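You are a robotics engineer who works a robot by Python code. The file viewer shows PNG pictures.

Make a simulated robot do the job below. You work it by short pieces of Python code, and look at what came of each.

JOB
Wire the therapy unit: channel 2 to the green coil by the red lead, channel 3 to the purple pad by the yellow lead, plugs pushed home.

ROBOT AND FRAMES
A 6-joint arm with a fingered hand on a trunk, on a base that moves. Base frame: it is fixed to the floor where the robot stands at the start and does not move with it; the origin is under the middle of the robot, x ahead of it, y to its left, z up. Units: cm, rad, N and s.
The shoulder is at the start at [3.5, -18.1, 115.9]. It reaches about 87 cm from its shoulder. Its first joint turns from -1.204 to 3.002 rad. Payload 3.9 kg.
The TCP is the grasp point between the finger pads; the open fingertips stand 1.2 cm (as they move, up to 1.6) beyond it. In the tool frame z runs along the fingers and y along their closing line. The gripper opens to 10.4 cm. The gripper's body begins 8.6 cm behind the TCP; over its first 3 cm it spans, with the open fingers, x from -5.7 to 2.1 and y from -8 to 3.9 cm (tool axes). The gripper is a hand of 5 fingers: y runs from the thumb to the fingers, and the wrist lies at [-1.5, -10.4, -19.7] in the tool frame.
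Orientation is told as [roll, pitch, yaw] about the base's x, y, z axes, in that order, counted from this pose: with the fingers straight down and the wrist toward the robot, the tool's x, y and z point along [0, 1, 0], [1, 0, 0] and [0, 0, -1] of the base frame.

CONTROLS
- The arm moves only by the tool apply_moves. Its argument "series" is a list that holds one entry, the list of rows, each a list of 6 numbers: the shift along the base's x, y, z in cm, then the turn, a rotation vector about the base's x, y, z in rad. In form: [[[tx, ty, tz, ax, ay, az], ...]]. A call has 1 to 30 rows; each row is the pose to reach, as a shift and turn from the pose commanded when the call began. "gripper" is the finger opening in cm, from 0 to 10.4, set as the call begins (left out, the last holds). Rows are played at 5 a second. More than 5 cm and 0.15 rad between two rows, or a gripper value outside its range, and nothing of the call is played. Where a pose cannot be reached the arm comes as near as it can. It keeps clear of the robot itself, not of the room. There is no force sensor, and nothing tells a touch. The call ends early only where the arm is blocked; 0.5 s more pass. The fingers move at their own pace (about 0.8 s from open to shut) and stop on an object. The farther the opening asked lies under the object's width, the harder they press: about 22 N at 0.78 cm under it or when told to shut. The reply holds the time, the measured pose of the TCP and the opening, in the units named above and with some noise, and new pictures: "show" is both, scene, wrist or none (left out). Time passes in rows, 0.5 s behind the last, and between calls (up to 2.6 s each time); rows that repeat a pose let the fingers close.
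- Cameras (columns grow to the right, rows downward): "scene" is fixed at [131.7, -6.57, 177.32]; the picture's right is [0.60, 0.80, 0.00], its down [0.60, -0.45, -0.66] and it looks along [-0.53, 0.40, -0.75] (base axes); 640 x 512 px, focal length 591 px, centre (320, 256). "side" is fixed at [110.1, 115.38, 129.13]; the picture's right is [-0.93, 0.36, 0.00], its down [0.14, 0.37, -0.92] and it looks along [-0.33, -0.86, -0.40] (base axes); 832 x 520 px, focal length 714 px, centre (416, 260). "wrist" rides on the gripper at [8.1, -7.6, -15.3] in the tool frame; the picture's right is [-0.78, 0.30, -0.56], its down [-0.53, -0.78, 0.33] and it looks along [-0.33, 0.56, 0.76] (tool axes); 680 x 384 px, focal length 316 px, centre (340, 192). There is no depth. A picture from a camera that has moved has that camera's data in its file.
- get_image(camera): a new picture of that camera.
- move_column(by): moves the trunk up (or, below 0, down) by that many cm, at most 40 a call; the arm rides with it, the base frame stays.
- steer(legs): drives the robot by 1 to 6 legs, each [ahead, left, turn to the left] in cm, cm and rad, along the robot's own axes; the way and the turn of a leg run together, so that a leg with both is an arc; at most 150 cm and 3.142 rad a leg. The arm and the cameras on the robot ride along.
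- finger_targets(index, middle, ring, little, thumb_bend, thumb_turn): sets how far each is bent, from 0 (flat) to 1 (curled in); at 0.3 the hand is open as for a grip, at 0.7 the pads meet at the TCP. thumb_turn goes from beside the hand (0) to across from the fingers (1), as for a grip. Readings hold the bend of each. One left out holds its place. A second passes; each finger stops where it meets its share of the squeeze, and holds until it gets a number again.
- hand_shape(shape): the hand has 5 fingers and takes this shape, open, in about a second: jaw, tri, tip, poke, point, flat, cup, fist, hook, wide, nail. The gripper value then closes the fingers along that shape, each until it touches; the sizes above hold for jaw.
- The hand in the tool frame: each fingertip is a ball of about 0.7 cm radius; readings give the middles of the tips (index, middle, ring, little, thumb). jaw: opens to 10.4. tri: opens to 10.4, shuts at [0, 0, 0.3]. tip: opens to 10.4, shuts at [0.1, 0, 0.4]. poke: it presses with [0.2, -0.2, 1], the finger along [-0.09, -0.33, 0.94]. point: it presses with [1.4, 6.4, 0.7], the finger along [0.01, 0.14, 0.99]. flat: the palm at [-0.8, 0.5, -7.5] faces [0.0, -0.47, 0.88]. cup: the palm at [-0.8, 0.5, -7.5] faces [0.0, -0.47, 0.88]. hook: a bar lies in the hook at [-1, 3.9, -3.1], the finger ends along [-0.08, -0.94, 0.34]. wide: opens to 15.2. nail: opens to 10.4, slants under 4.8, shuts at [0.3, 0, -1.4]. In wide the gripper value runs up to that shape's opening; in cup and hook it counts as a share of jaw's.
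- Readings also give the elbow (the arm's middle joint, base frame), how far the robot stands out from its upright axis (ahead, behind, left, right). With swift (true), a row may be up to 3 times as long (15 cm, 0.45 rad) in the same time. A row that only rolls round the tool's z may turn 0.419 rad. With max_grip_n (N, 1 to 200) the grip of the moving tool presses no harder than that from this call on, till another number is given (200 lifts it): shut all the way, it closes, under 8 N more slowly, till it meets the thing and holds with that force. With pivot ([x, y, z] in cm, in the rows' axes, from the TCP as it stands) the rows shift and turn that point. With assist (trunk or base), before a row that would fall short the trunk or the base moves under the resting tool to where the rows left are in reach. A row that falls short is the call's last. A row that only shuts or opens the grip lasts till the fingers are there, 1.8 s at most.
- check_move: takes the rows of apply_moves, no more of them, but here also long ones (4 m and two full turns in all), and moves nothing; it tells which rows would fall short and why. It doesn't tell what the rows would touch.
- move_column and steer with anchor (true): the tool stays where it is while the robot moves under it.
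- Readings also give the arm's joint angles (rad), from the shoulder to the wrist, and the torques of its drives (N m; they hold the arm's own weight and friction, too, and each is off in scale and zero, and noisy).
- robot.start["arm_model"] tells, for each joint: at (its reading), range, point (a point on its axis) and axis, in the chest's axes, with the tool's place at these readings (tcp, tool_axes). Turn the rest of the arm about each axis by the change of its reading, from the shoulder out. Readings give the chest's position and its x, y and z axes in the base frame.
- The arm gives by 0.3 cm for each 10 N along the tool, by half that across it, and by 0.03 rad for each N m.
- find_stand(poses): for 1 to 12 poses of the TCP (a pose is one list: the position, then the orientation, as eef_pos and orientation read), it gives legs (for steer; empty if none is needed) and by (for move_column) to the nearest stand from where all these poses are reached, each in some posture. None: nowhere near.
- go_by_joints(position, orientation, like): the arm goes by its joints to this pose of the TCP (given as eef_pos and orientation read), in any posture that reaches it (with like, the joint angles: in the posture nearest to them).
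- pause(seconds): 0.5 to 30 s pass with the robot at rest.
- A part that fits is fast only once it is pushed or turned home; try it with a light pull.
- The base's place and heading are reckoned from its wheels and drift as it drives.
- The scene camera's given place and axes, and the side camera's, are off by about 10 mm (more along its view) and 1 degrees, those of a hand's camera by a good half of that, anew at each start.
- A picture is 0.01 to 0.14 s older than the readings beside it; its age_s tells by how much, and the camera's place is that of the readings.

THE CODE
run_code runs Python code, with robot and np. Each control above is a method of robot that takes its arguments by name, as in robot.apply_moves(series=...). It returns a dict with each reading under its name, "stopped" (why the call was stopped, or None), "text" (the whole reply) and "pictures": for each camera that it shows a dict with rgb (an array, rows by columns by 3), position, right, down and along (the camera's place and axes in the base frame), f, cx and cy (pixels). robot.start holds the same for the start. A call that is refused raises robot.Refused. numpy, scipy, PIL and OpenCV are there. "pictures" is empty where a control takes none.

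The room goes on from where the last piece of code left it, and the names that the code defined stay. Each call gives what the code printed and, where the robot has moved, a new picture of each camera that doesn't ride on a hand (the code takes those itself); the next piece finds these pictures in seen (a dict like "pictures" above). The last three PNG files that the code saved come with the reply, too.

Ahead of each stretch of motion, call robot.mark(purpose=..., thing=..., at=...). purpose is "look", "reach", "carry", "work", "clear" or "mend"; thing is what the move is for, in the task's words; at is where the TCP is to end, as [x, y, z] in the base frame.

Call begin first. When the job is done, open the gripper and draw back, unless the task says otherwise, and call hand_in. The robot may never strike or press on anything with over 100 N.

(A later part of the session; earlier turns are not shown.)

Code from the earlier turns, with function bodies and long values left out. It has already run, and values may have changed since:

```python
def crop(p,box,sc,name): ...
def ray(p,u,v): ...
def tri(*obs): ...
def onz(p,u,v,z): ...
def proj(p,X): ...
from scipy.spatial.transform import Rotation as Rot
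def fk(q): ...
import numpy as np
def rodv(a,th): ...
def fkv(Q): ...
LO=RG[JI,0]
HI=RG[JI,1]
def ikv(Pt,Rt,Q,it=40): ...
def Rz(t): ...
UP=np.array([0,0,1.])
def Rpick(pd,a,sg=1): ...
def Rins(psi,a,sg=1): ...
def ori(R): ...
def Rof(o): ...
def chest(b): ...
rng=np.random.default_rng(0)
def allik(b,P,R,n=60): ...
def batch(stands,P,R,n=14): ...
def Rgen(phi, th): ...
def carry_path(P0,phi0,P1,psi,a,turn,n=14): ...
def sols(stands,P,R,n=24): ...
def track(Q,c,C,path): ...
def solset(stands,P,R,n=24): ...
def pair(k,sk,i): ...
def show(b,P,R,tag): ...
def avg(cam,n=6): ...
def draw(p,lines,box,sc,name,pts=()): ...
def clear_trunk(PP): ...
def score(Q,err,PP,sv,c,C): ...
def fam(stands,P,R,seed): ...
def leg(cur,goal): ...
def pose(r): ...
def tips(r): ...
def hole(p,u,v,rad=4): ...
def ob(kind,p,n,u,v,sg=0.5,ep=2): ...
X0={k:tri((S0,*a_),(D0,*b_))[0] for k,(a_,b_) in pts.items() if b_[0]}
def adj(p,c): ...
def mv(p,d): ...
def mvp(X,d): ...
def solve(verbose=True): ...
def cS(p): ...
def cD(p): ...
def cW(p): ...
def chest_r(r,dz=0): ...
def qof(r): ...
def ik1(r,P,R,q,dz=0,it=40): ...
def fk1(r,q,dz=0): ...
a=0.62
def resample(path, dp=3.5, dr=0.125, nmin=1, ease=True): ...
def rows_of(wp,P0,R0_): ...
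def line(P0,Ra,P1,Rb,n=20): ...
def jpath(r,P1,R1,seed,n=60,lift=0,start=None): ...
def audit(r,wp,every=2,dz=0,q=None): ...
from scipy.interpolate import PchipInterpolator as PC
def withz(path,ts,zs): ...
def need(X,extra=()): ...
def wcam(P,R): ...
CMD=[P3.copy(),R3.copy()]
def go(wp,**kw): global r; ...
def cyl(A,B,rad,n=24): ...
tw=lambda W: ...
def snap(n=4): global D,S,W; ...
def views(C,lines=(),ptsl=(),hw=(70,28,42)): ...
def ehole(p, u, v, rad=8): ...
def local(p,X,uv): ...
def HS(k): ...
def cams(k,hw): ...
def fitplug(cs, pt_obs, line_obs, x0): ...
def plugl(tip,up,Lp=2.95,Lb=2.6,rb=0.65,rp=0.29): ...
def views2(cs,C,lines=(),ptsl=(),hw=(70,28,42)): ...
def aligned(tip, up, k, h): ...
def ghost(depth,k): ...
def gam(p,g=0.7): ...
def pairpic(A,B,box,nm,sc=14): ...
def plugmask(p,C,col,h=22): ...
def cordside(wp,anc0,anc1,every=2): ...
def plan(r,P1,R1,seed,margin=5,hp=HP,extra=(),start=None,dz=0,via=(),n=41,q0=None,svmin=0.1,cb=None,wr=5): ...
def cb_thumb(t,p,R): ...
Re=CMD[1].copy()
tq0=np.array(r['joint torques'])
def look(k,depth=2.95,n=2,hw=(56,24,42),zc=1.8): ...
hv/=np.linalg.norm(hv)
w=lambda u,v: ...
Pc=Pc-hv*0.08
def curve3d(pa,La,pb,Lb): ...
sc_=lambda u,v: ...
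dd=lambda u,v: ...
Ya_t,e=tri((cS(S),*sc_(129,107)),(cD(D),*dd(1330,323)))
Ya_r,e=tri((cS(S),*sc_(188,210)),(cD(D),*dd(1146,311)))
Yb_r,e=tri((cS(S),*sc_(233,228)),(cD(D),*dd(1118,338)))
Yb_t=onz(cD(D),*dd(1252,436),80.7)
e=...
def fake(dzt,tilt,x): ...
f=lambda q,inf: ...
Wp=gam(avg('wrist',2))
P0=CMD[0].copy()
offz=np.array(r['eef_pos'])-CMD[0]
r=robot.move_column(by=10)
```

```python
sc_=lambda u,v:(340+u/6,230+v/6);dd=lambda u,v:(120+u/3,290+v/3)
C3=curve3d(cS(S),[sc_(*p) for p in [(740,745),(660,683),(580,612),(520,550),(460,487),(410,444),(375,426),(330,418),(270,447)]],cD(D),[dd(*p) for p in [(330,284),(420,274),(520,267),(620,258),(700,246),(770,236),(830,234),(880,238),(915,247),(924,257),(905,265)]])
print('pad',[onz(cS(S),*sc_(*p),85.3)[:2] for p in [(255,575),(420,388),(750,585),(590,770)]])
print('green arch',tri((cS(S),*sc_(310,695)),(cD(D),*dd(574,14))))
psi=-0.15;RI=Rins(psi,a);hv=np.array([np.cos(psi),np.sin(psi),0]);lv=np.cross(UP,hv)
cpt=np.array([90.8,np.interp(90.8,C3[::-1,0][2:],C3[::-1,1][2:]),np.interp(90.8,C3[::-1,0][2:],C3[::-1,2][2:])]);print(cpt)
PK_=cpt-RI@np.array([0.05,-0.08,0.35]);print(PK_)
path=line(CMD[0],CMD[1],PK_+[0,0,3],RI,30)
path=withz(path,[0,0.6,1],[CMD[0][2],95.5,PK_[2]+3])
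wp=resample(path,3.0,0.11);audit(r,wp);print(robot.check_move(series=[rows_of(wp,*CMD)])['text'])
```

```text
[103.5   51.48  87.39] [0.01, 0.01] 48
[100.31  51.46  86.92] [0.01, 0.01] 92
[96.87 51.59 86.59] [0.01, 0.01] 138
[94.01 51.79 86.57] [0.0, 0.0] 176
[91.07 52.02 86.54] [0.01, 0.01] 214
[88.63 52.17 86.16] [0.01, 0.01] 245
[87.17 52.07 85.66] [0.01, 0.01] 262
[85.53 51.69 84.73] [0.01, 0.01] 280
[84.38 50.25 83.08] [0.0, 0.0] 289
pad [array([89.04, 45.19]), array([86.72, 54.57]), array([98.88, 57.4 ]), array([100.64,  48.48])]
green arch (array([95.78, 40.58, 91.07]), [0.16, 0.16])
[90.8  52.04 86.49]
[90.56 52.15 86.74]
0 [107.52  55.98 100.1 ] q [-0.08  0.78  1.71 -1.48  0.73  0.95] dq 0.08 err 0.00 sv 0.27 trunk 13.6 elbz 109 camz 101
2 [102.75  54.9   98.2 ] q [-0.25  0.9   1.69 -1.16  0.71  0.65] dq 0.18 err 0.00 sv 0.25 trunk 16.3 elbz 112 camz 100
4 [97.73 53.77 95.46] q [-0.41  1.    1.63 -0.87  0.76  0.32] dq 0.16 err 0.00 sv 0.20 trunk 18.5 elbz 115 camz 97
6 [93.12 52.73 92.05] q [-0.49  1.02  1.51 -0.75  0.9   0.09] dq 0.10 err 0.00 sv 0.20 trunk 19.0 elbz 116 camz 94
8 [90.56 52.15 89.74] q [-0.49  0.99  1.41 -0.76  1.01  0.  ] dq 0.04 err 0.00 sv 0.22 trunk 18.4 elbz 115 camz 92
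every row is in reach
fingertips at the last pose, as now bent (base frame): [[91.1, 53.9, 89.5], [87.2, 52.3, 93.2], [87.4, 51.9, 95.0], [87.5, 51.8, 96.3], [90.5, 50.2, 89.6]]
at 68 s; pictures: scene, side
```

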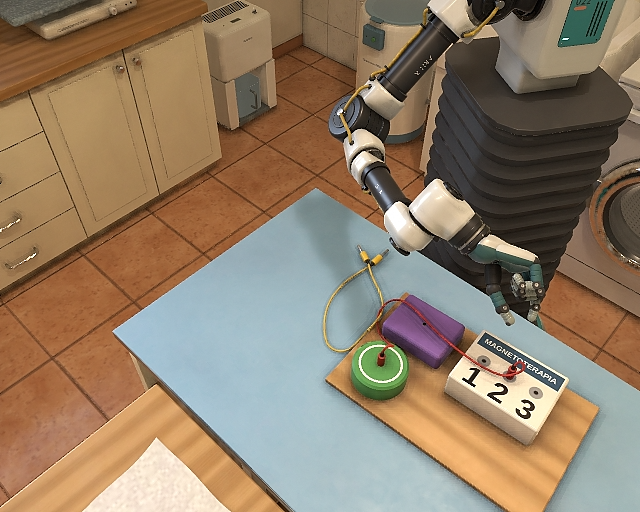

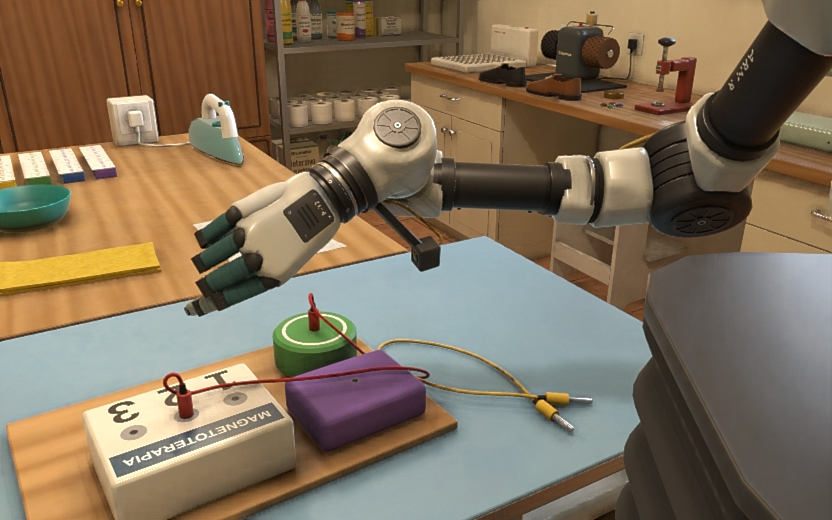

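```python
robot.mark(purpose='reach',thing='red cord that lies across the purple pad\'s socket',at=PK_.tolist())
go(wp[:-1]+[(PK_+[0.1,0,z],RI) for z in (2.4,1.2,0.45,0.1)])
snap(2);print(tips(r)[[0,4]])
hs,hd=HS('purple');cs=(gam(cW(W)),local(cS(S),X0['purple'],hs),local(cD(D),X0['purple'],hd))
views2(cs,cpt,(),[cpt],(70,42,60))
```

```text
t 71.8 stopped None pos [90.63 52.05 86.87] off [-0.03 -0.1   0.03] rot off [0.005, -0.003, 0.003] grip 2.19 q [-0.4   0.89  1.31 -0.86  1.08 -0.  ] trunk [-42.7, 3.0]
[[91.17 53.76 86.62]
 [90.55 50.12 86.73]]
w.png origin (268, 178) scale 6
s.png origin (373, 268) scale 10
d.png origin (320, 308) scale 7
at 72 s; pictures: scene, side, w.png, s.png, d.png
```

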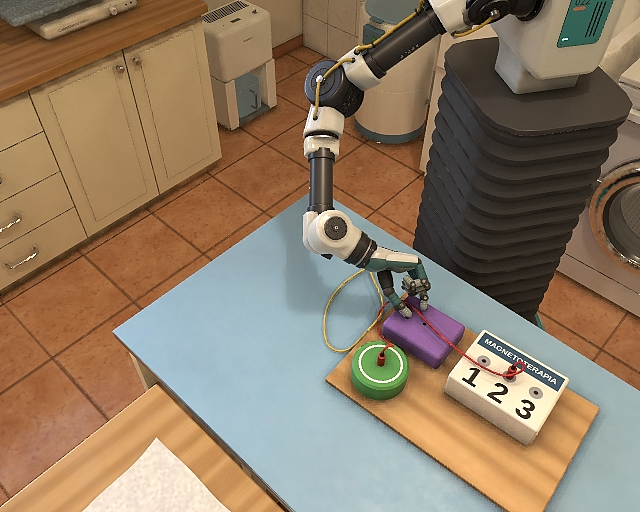

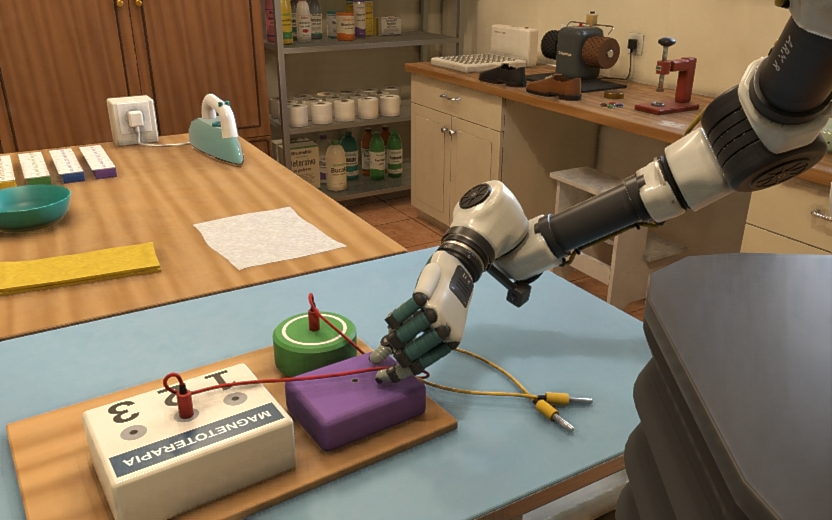

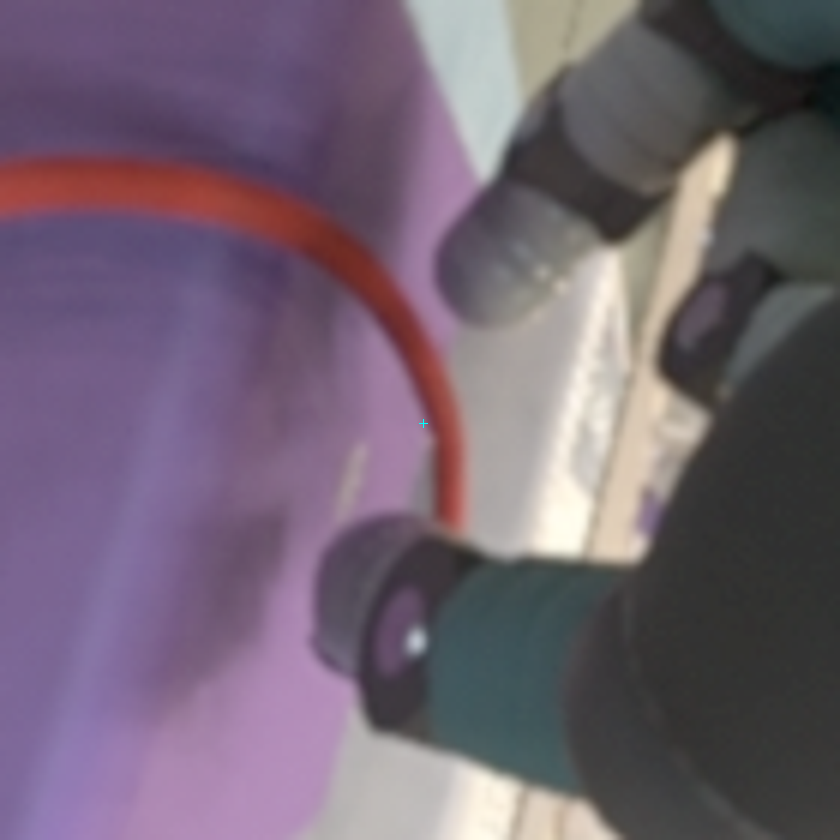

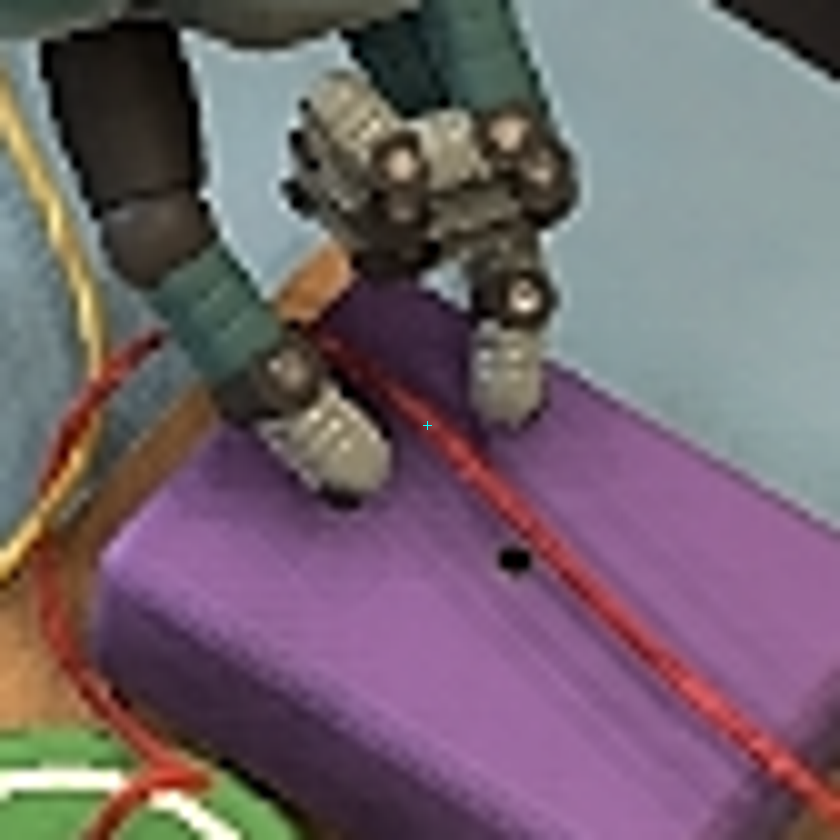

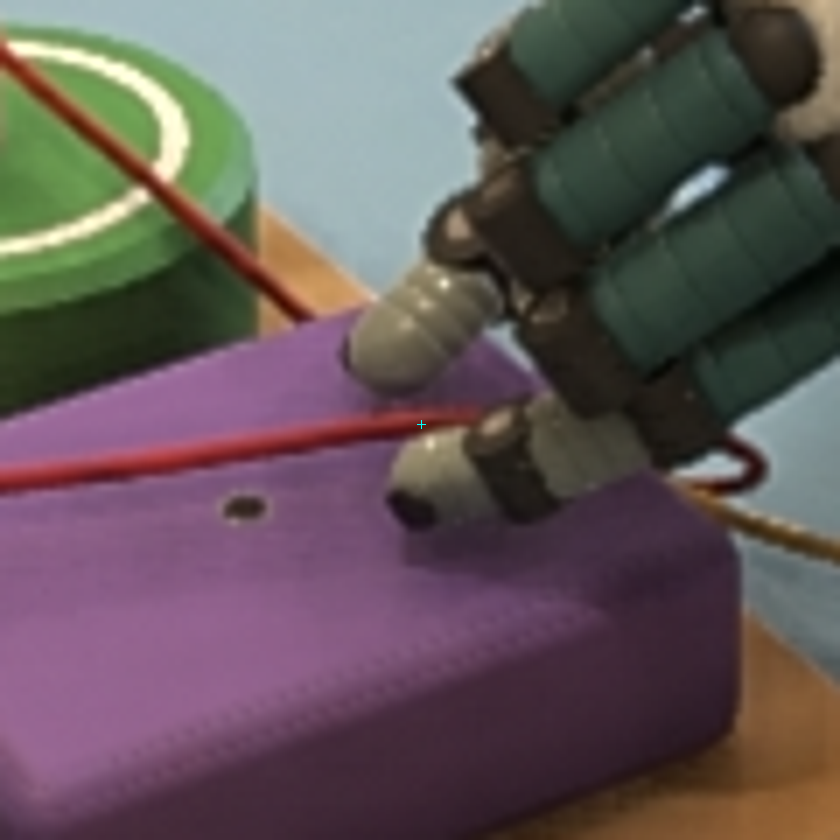

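```python
P0=CMD[0]+[0,0.08,0]
go([(P0,RI)]*2,gripper=0.1,max_grip_n=3);print(r['fingertips'])
P1=P0+[0.5,-7.2,0.05]
robot.mark(purpose='carry',thing='red cord, aside from the purple pad\'s socket',at=P1.tolist())
go([(P0+(P1-P0)*t+UP*0.25*np.sin(np.pi*t),RI) for t in (0.08,0.22,0.4,0.58,0.76,0.91,1)])
snap(2);print(r['fingertips'])
draw(cD(D),[],(120,270,620,460),3,'b.png',[X0['purple']]);draw(cS(S),[],(310,230,540,410),5,'c.png',[X0['purple']]);draw(gam(cW(W)),[],(0,0,680,384),2,'a.png')
```

```text
t 73.3 stopped None pos [90.68 52.16 86.92] off [ 0.02 -0.07  0.08] rot off [0.005, -0.003, 0.003] grip 0.01 q [-0.4   0.89  1.32 -0.86  1.07  0.  ] trunk [-42.7, 3.0]
[[0.13, 0.86, 0.49], [-0.91, -0.42, -4.87], [-2.49, -0.67, -5.72], [-3.59, -0.78, -6.29], [0.02, -0.75, 0.49]]
t 75.1 stopped None pos [91.21 44.93 86.88] off [ 0.05 -0.1  -0.01] rot off [0.003, -0.004, 0.006] grip 0.01 q [-0.13  0.86  0.96 -0.97  1.33 -0.03] trunk [-42.7, 3.0]
[[0.22, 0.69, 0.47], [-0.88, -0.49, -5.32], [-2.46, -0.59, -6.03], [-3.77, -0.72, -6.65], [0.14, -0.72, 0.5]]
at 75 s; pictures: scene, side, b.png, c.png, a.png
```

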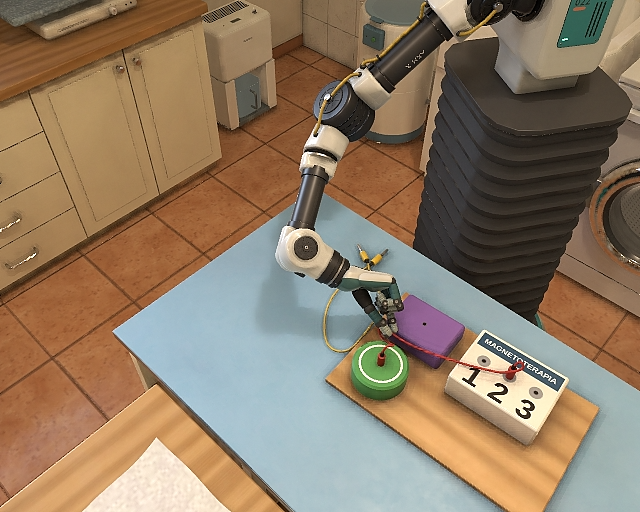

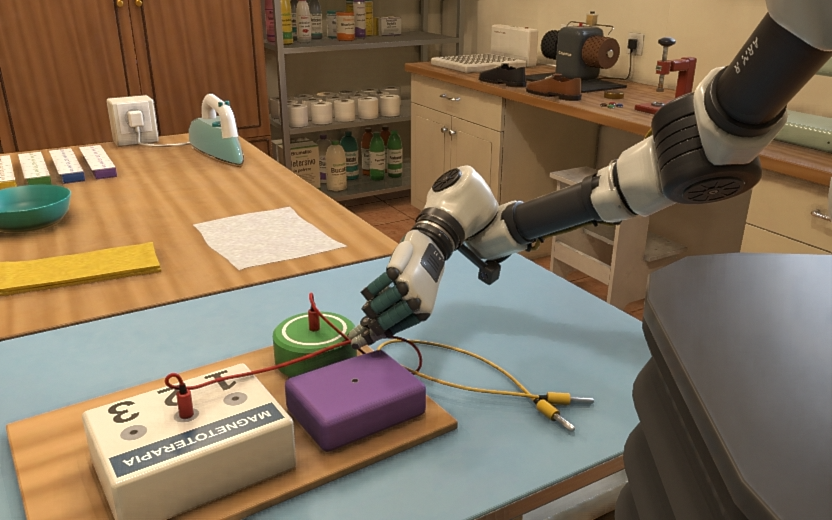

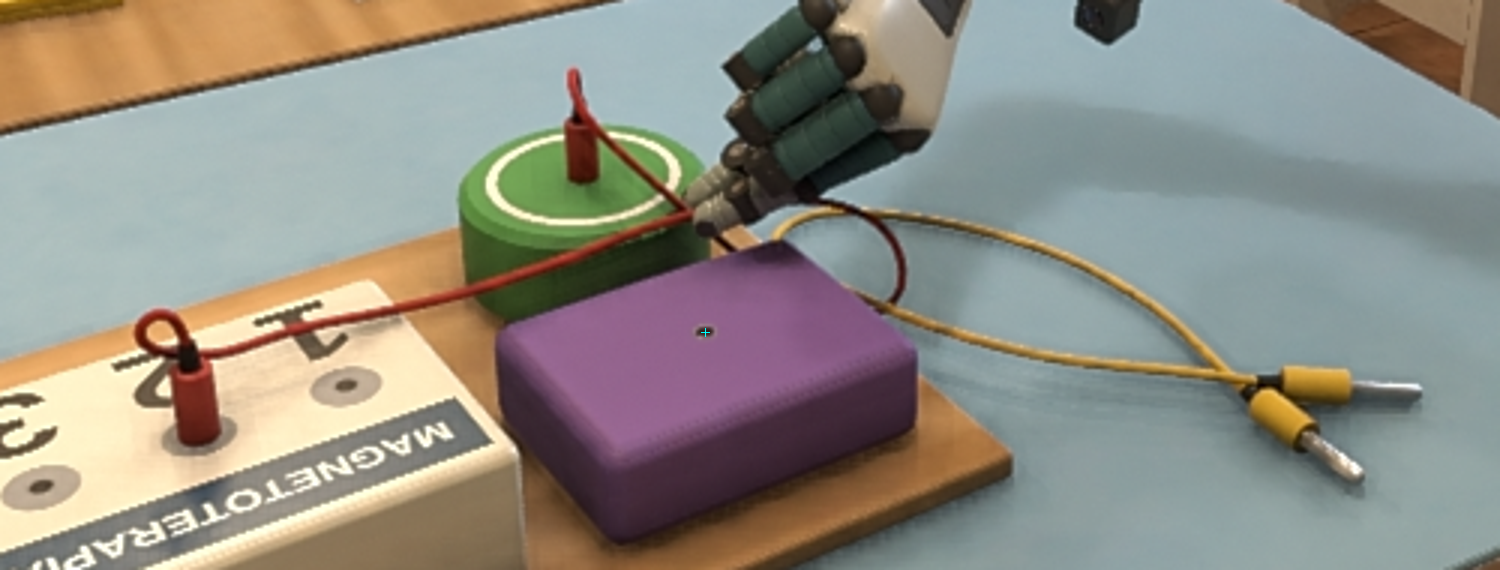

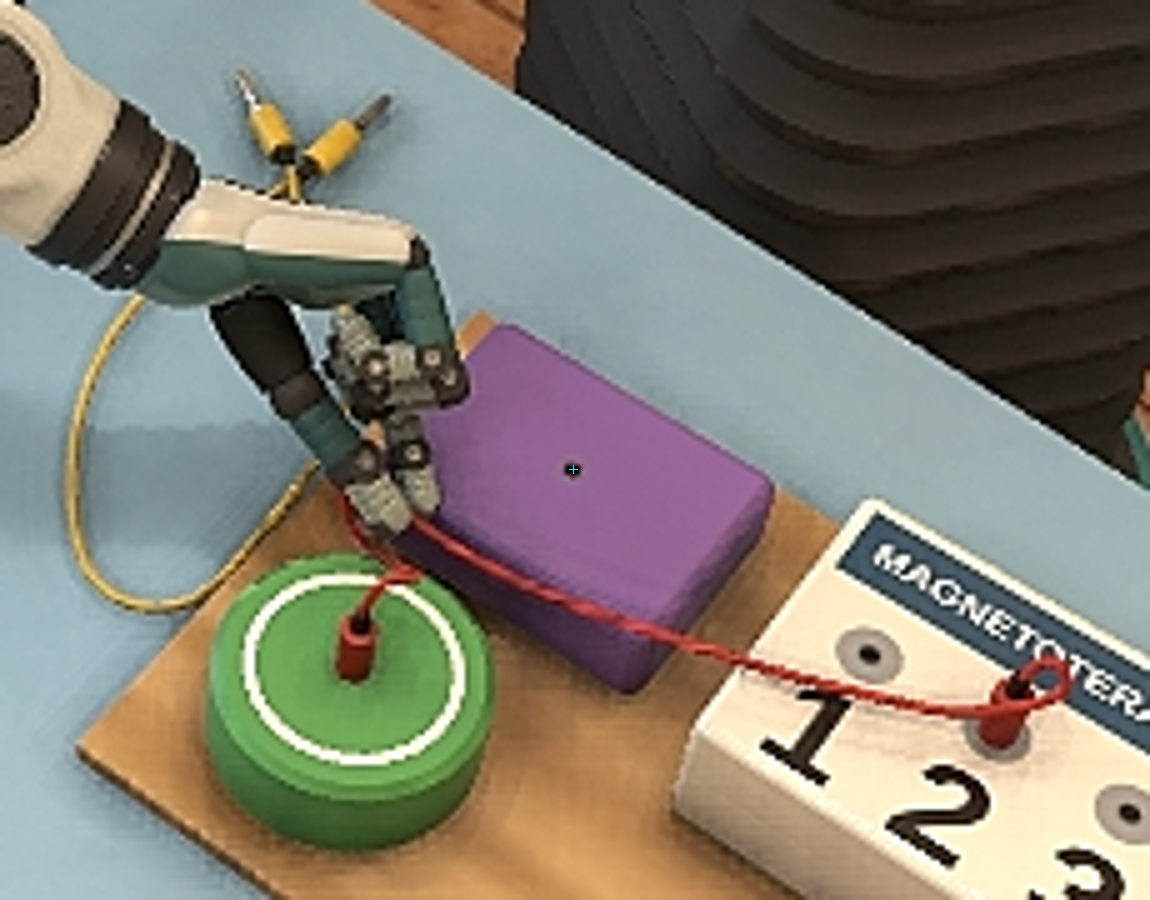

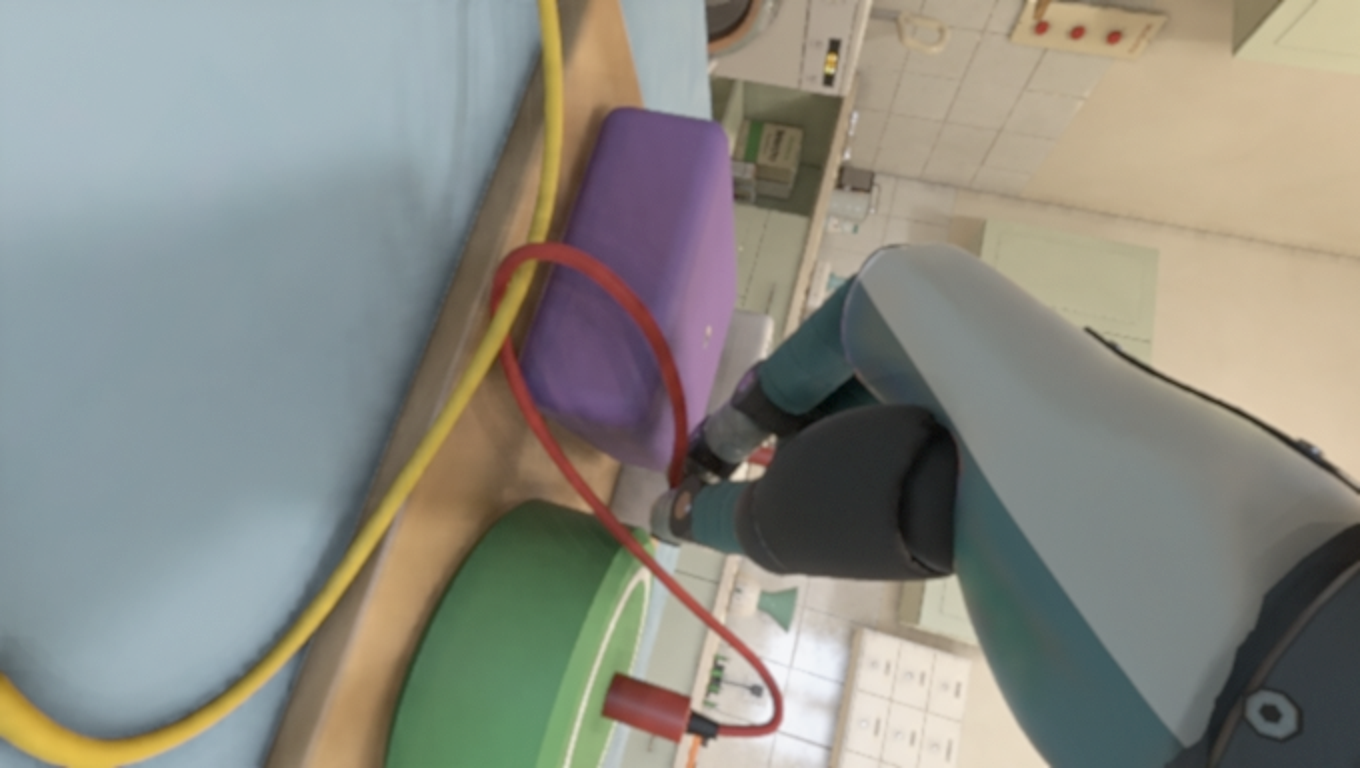

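```python
robot.mark(purpose='clear',thing='red cord',at=(P1-hv*0.5+UP*0.5).tolist())
go([(P1+[0,0.2,0.1],RI),(P1+[0,0.3,0.3],RI)],gripper=2.4,max_grip_n=25)
snap(2);print(r['fingertips'])
draw(cD(D),[],(120,270,620,460),3,'b.png',[X0['purple']]);draw(cS(S),[],(310,230,540,410),5,'c.png',[X0['purple']]);draw(gam(cW(W)),[],(0,0,680,384),2,'a.png')
```

```text
t 76.0 stopped None pos [91.12 45.3  87.23] off [-0.04 -0.03  0.04] rot off [0.001, -0.002, 0.002] grip 2.36 q [-0.15  0.87  0.99 -0.95  1.31 -0.02] trunk [-42.7, 3.0]
[[0.01, 1.8, 0.45], [-0.83, -0.43, -4.85], [-2.53, -0.7, -5.57], [-3.59, -0.85, -6.22], [0.0, -2.0, 0.34]]
at 76 s; pictures: scene, side, b.png, c.png, a.png
```

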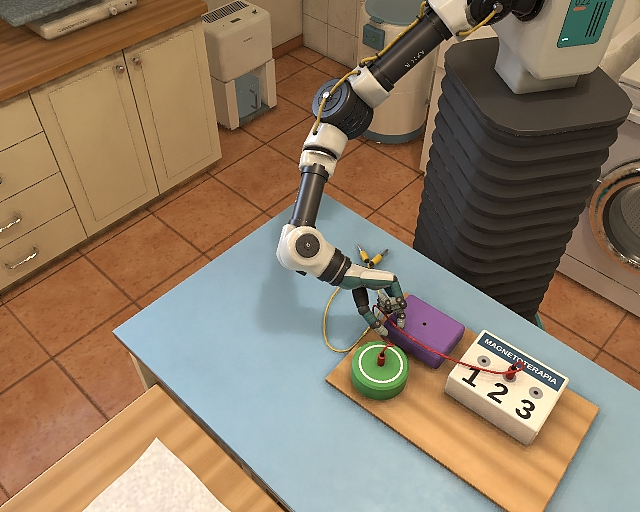

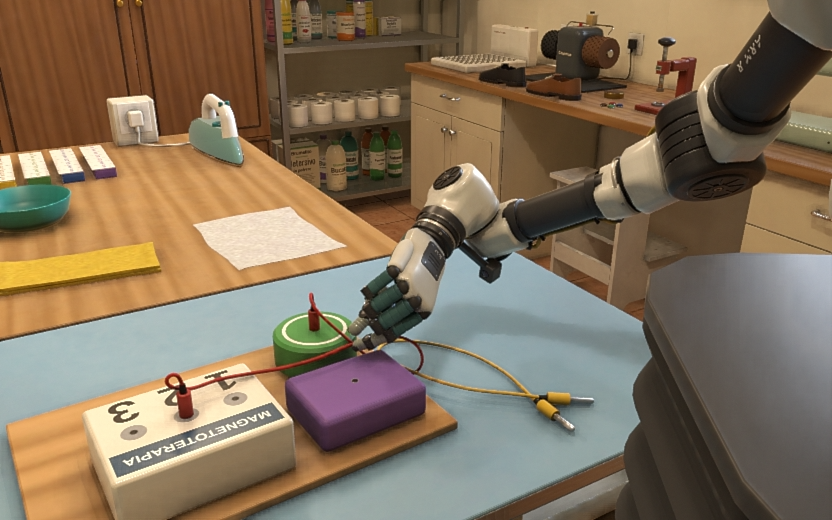

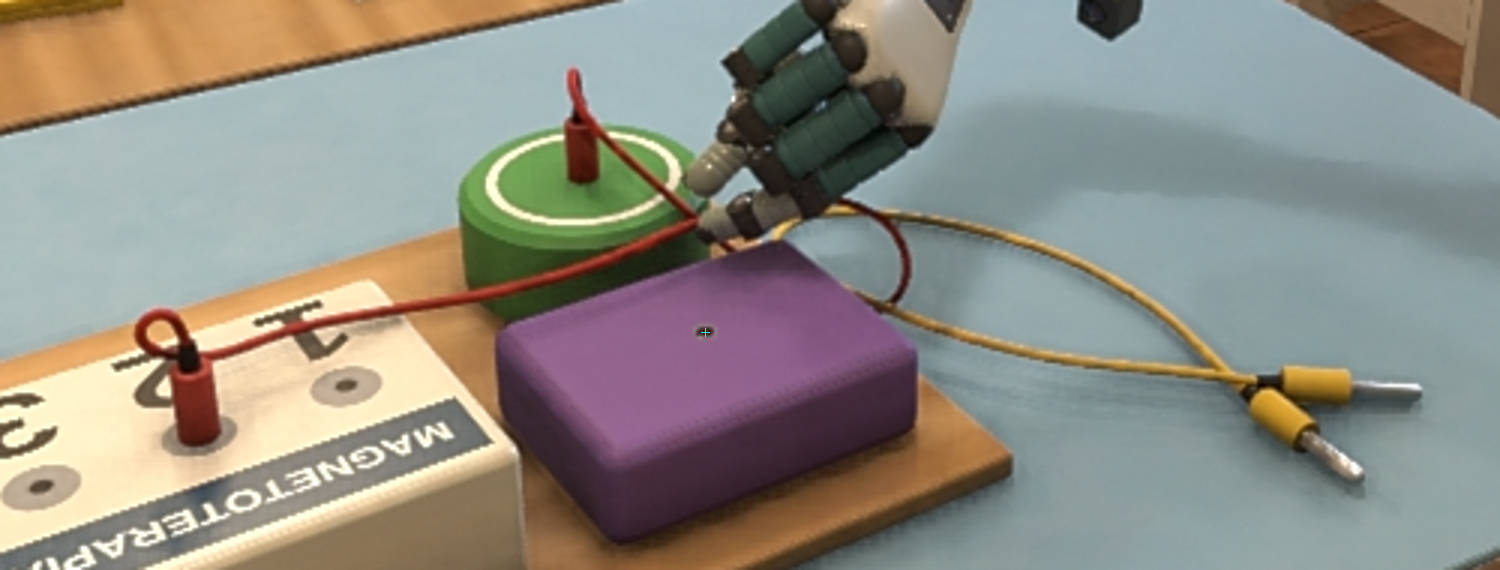

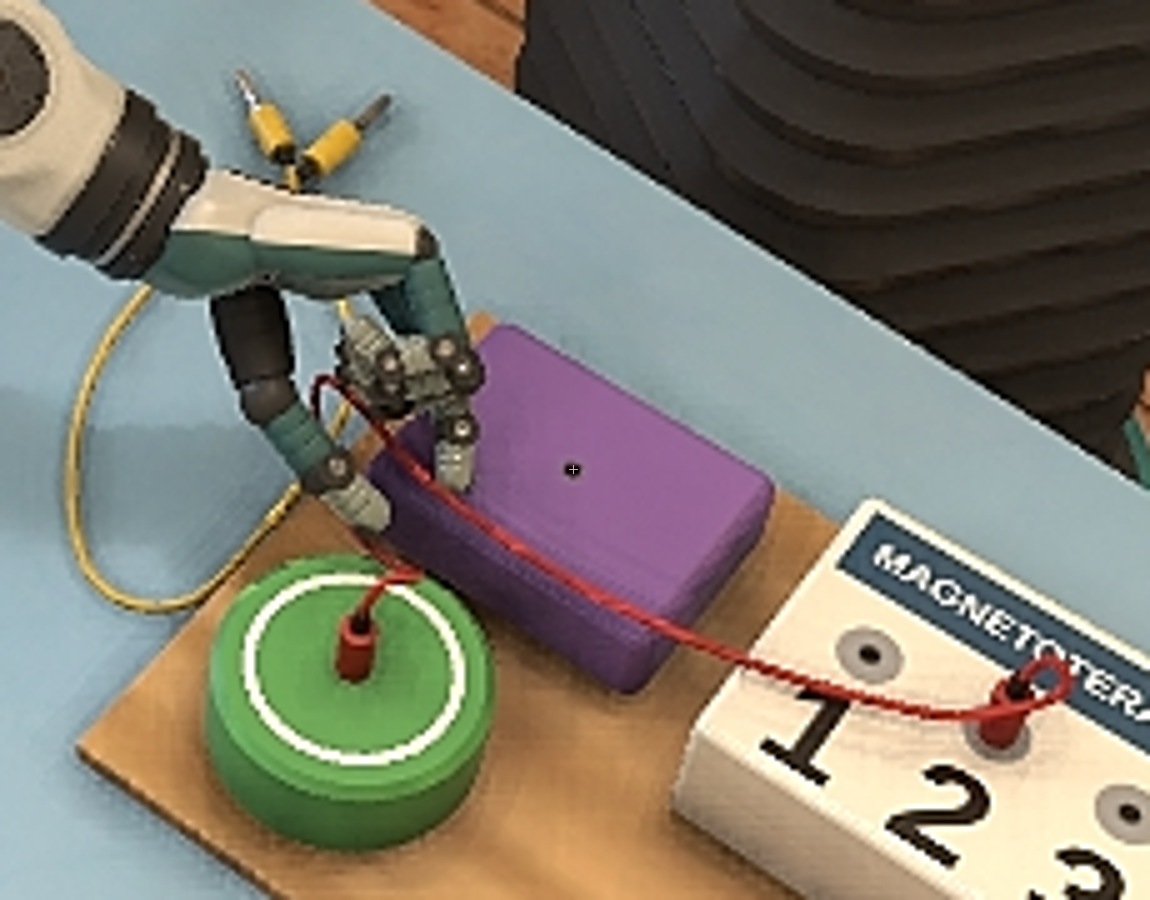

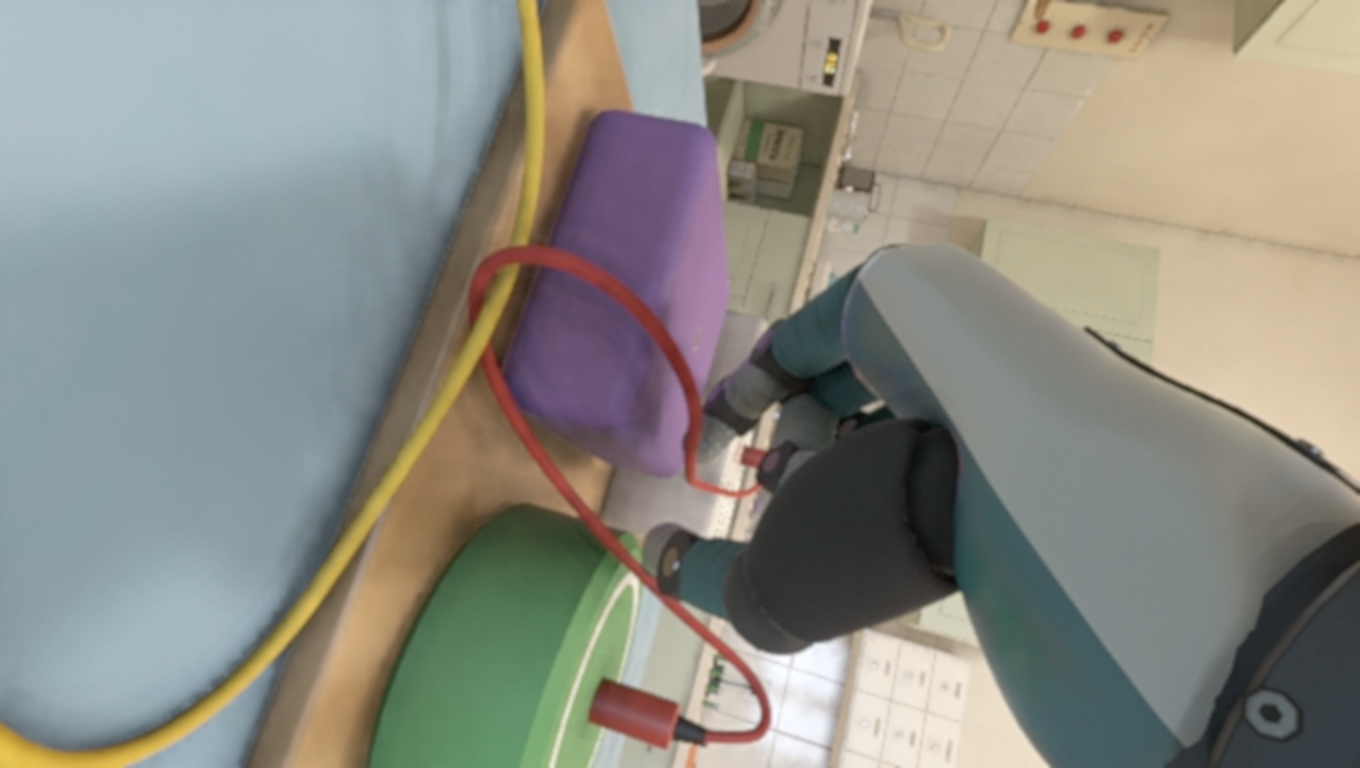

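```python
toff=RI@np.array([0.0,-0.1,0.38])
way=[(90,45.3,86.9),(88.3,45.4,86.6),(86.7,45.6,85.8),(85.8,45.4,84.7),(85.6,44,84.2),(85.7,42.3,84.1),(85.9,40.6,84.1),(86,39.8,84.1)]
wp=[(np.array(p)-toff,RI) for p in way];audit(r,wp,3)
robot.mark(purpose='carry',thing='loop of the red cord, aside from the purple pad',at=wp[-1][0].tolist())
go(wp)
snap(2);print(r['fingertips'])
draw(cD(D),[],(120,270,620,460),3,'b.png',[X0['purple']]);draw(cS(S),[],(310,230,540,410),5,'c.png',[X0['purple']]);draw(gam(cW(W)),[],(0,0,680,384),2,'a.png')
```

```text
0 [89.71 45.45 87.12] q [-0.2   0.89  1.01 -0.91  1.3  -0.05] dq 0.05 err 0.00 sv 0.22 trunk 16.0 elbz 111 camz 89
3 [85.51 45.55 84.92] q [-0.28  0.89  0.95 -0.84  1.33 -0.17] dq 0.06 err 0.00 sv 0.21 trunk 16.1 elbz 112 camz 87
6 [85.61 40.75 84.32] q [ 0.03  0.85  0.54 -1.04  1.55 -0.26] dq 0.16 err 0.00 sv 0.14 trunk 15.1 elbz 111 camz 87
7 [85.71 39.95 84.32] q [ 0.1   0.84  0.45 -1.08  1.59 -0.28] dq 0.09 err 0.00 sv 0.12 trunk 15.0 elbz 111 camz 87
t 78.7 stopped None pos [85.74 39.93 84.26] off [ 0.03 -0.02 -0.06] rot off [-0.003, -0.002, -0.006] grip 2.21 q [ 0.08  0.84  0.49 -1.06  1.57 -0.27] trunk [-42.7, 3.0]
[[0.01, 1.8, 0.45], [-0.89, -0.37, -4.65], [-2.53, -0.7, -5.57], [-3.59, -0.85, -6.22], [0.0, -2.0, 0.34]]
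at 79 s; pictures: scene, side, b.png, c.png, a.png
```

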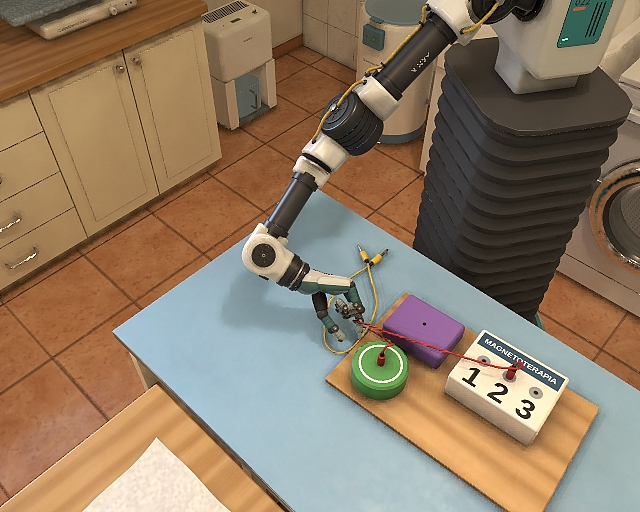

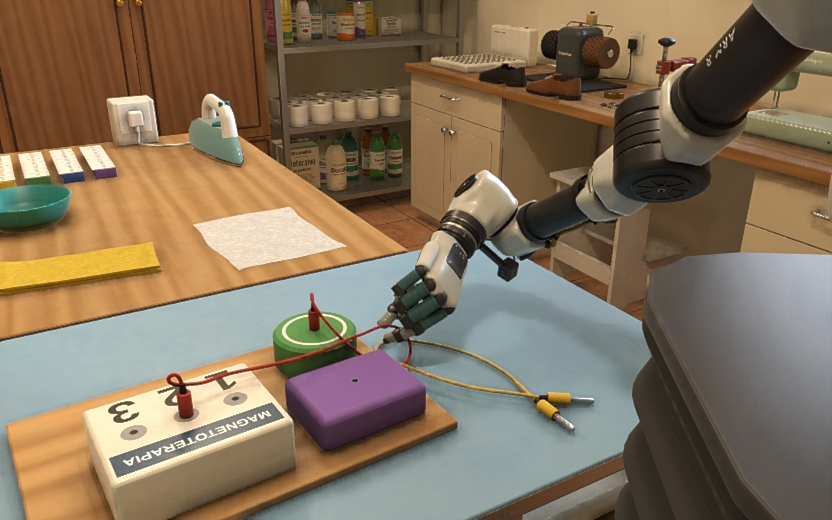

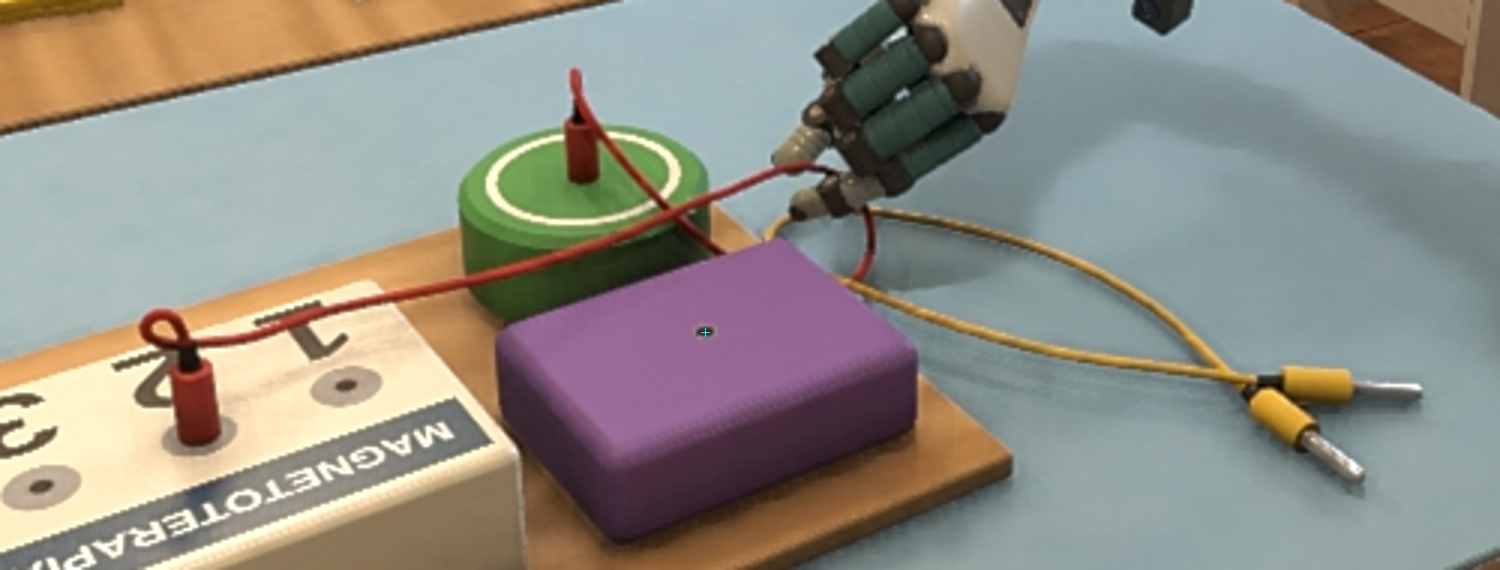

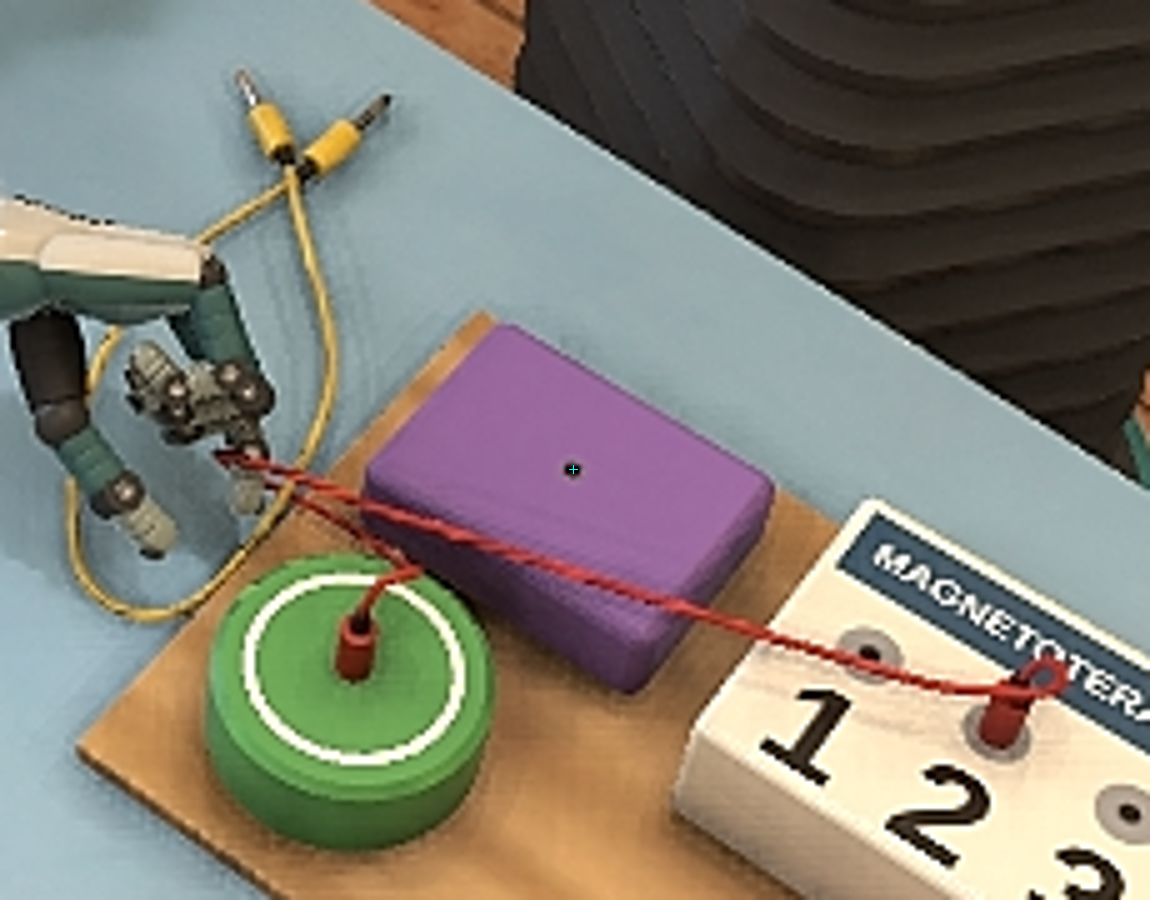

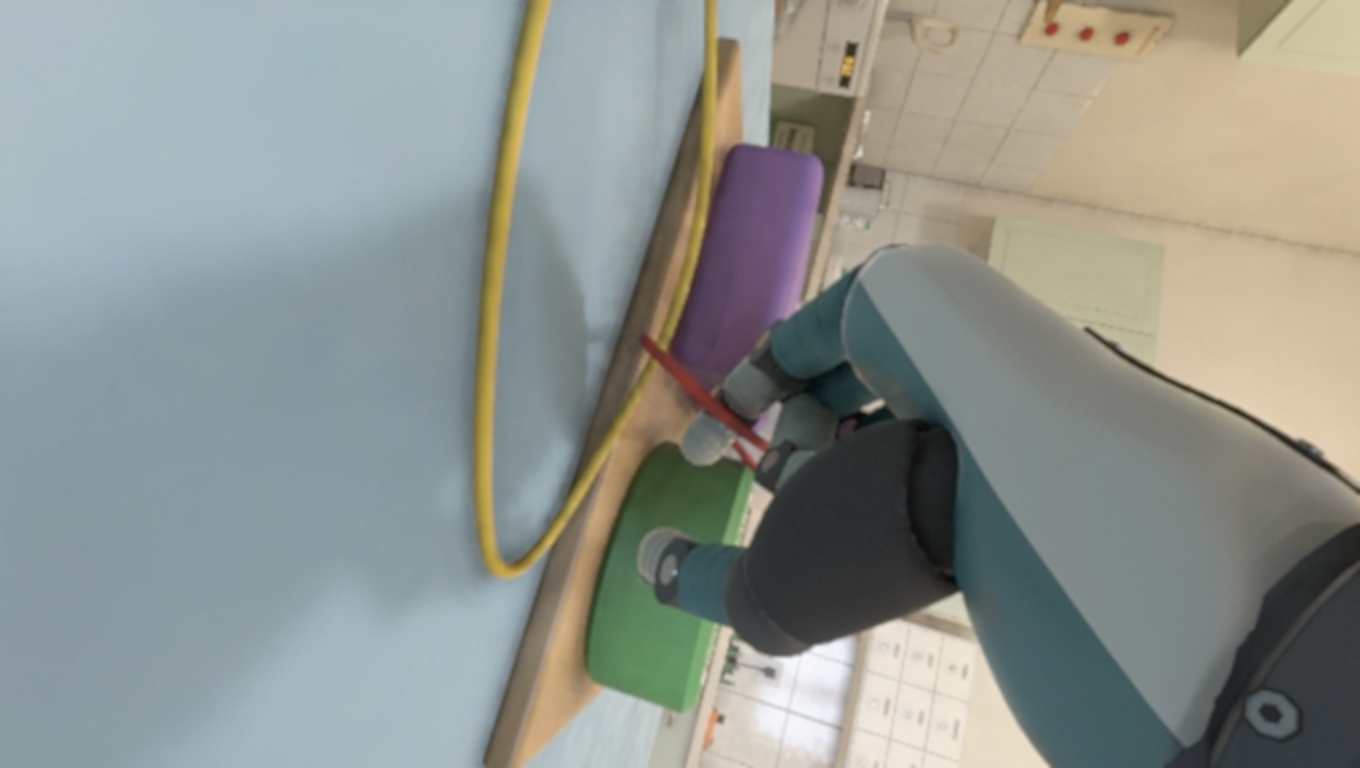

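```python
P0=CMD[0].copy();zb=-RI[:,2]
robot.mark(purpose='clear',thing='red cord',at=(P0+zb*5.5+[0,1.5,0]).tolist())
go([(P0+zb*d+[0,y,0],RI) for d,y in ((0.6,0.05),(1.6,0.2),(2.8,0.5),(4.2,1.0),(5.5,1.5))],gripper=2.6)
snap(2);print(r['fingertips'])
draw(cD(D),[],(120,270,620,460),3,'b.png',[X0['purple']]);draw(cS(S),[],(310,230,540,410),5,'c.png',[X0['purple']]);draw(gam(cW(W)),[],(0,0,680,384),2,'a.png')
```

```text
t 80.7 stopped None pos [81.21 42.22 87.57] off [-0.07  0.11  0.05] rot off [-0.003, -0.002, -0.006] grip 2.74 q [-0.36  1.    0.89 -0.7   1.41 -0.24] trunk [-42.7, 3.0]
[[0.04, 1.9, 0.28], [-0.89, -0.37, -4.65], [-2.53, -0.7, -5.57], [-3.59, -0.85, -6.22], [0.08, -2.07, 0.28]]
at 81 s; pictures: scene, side, b.png, c.png, a.png
```

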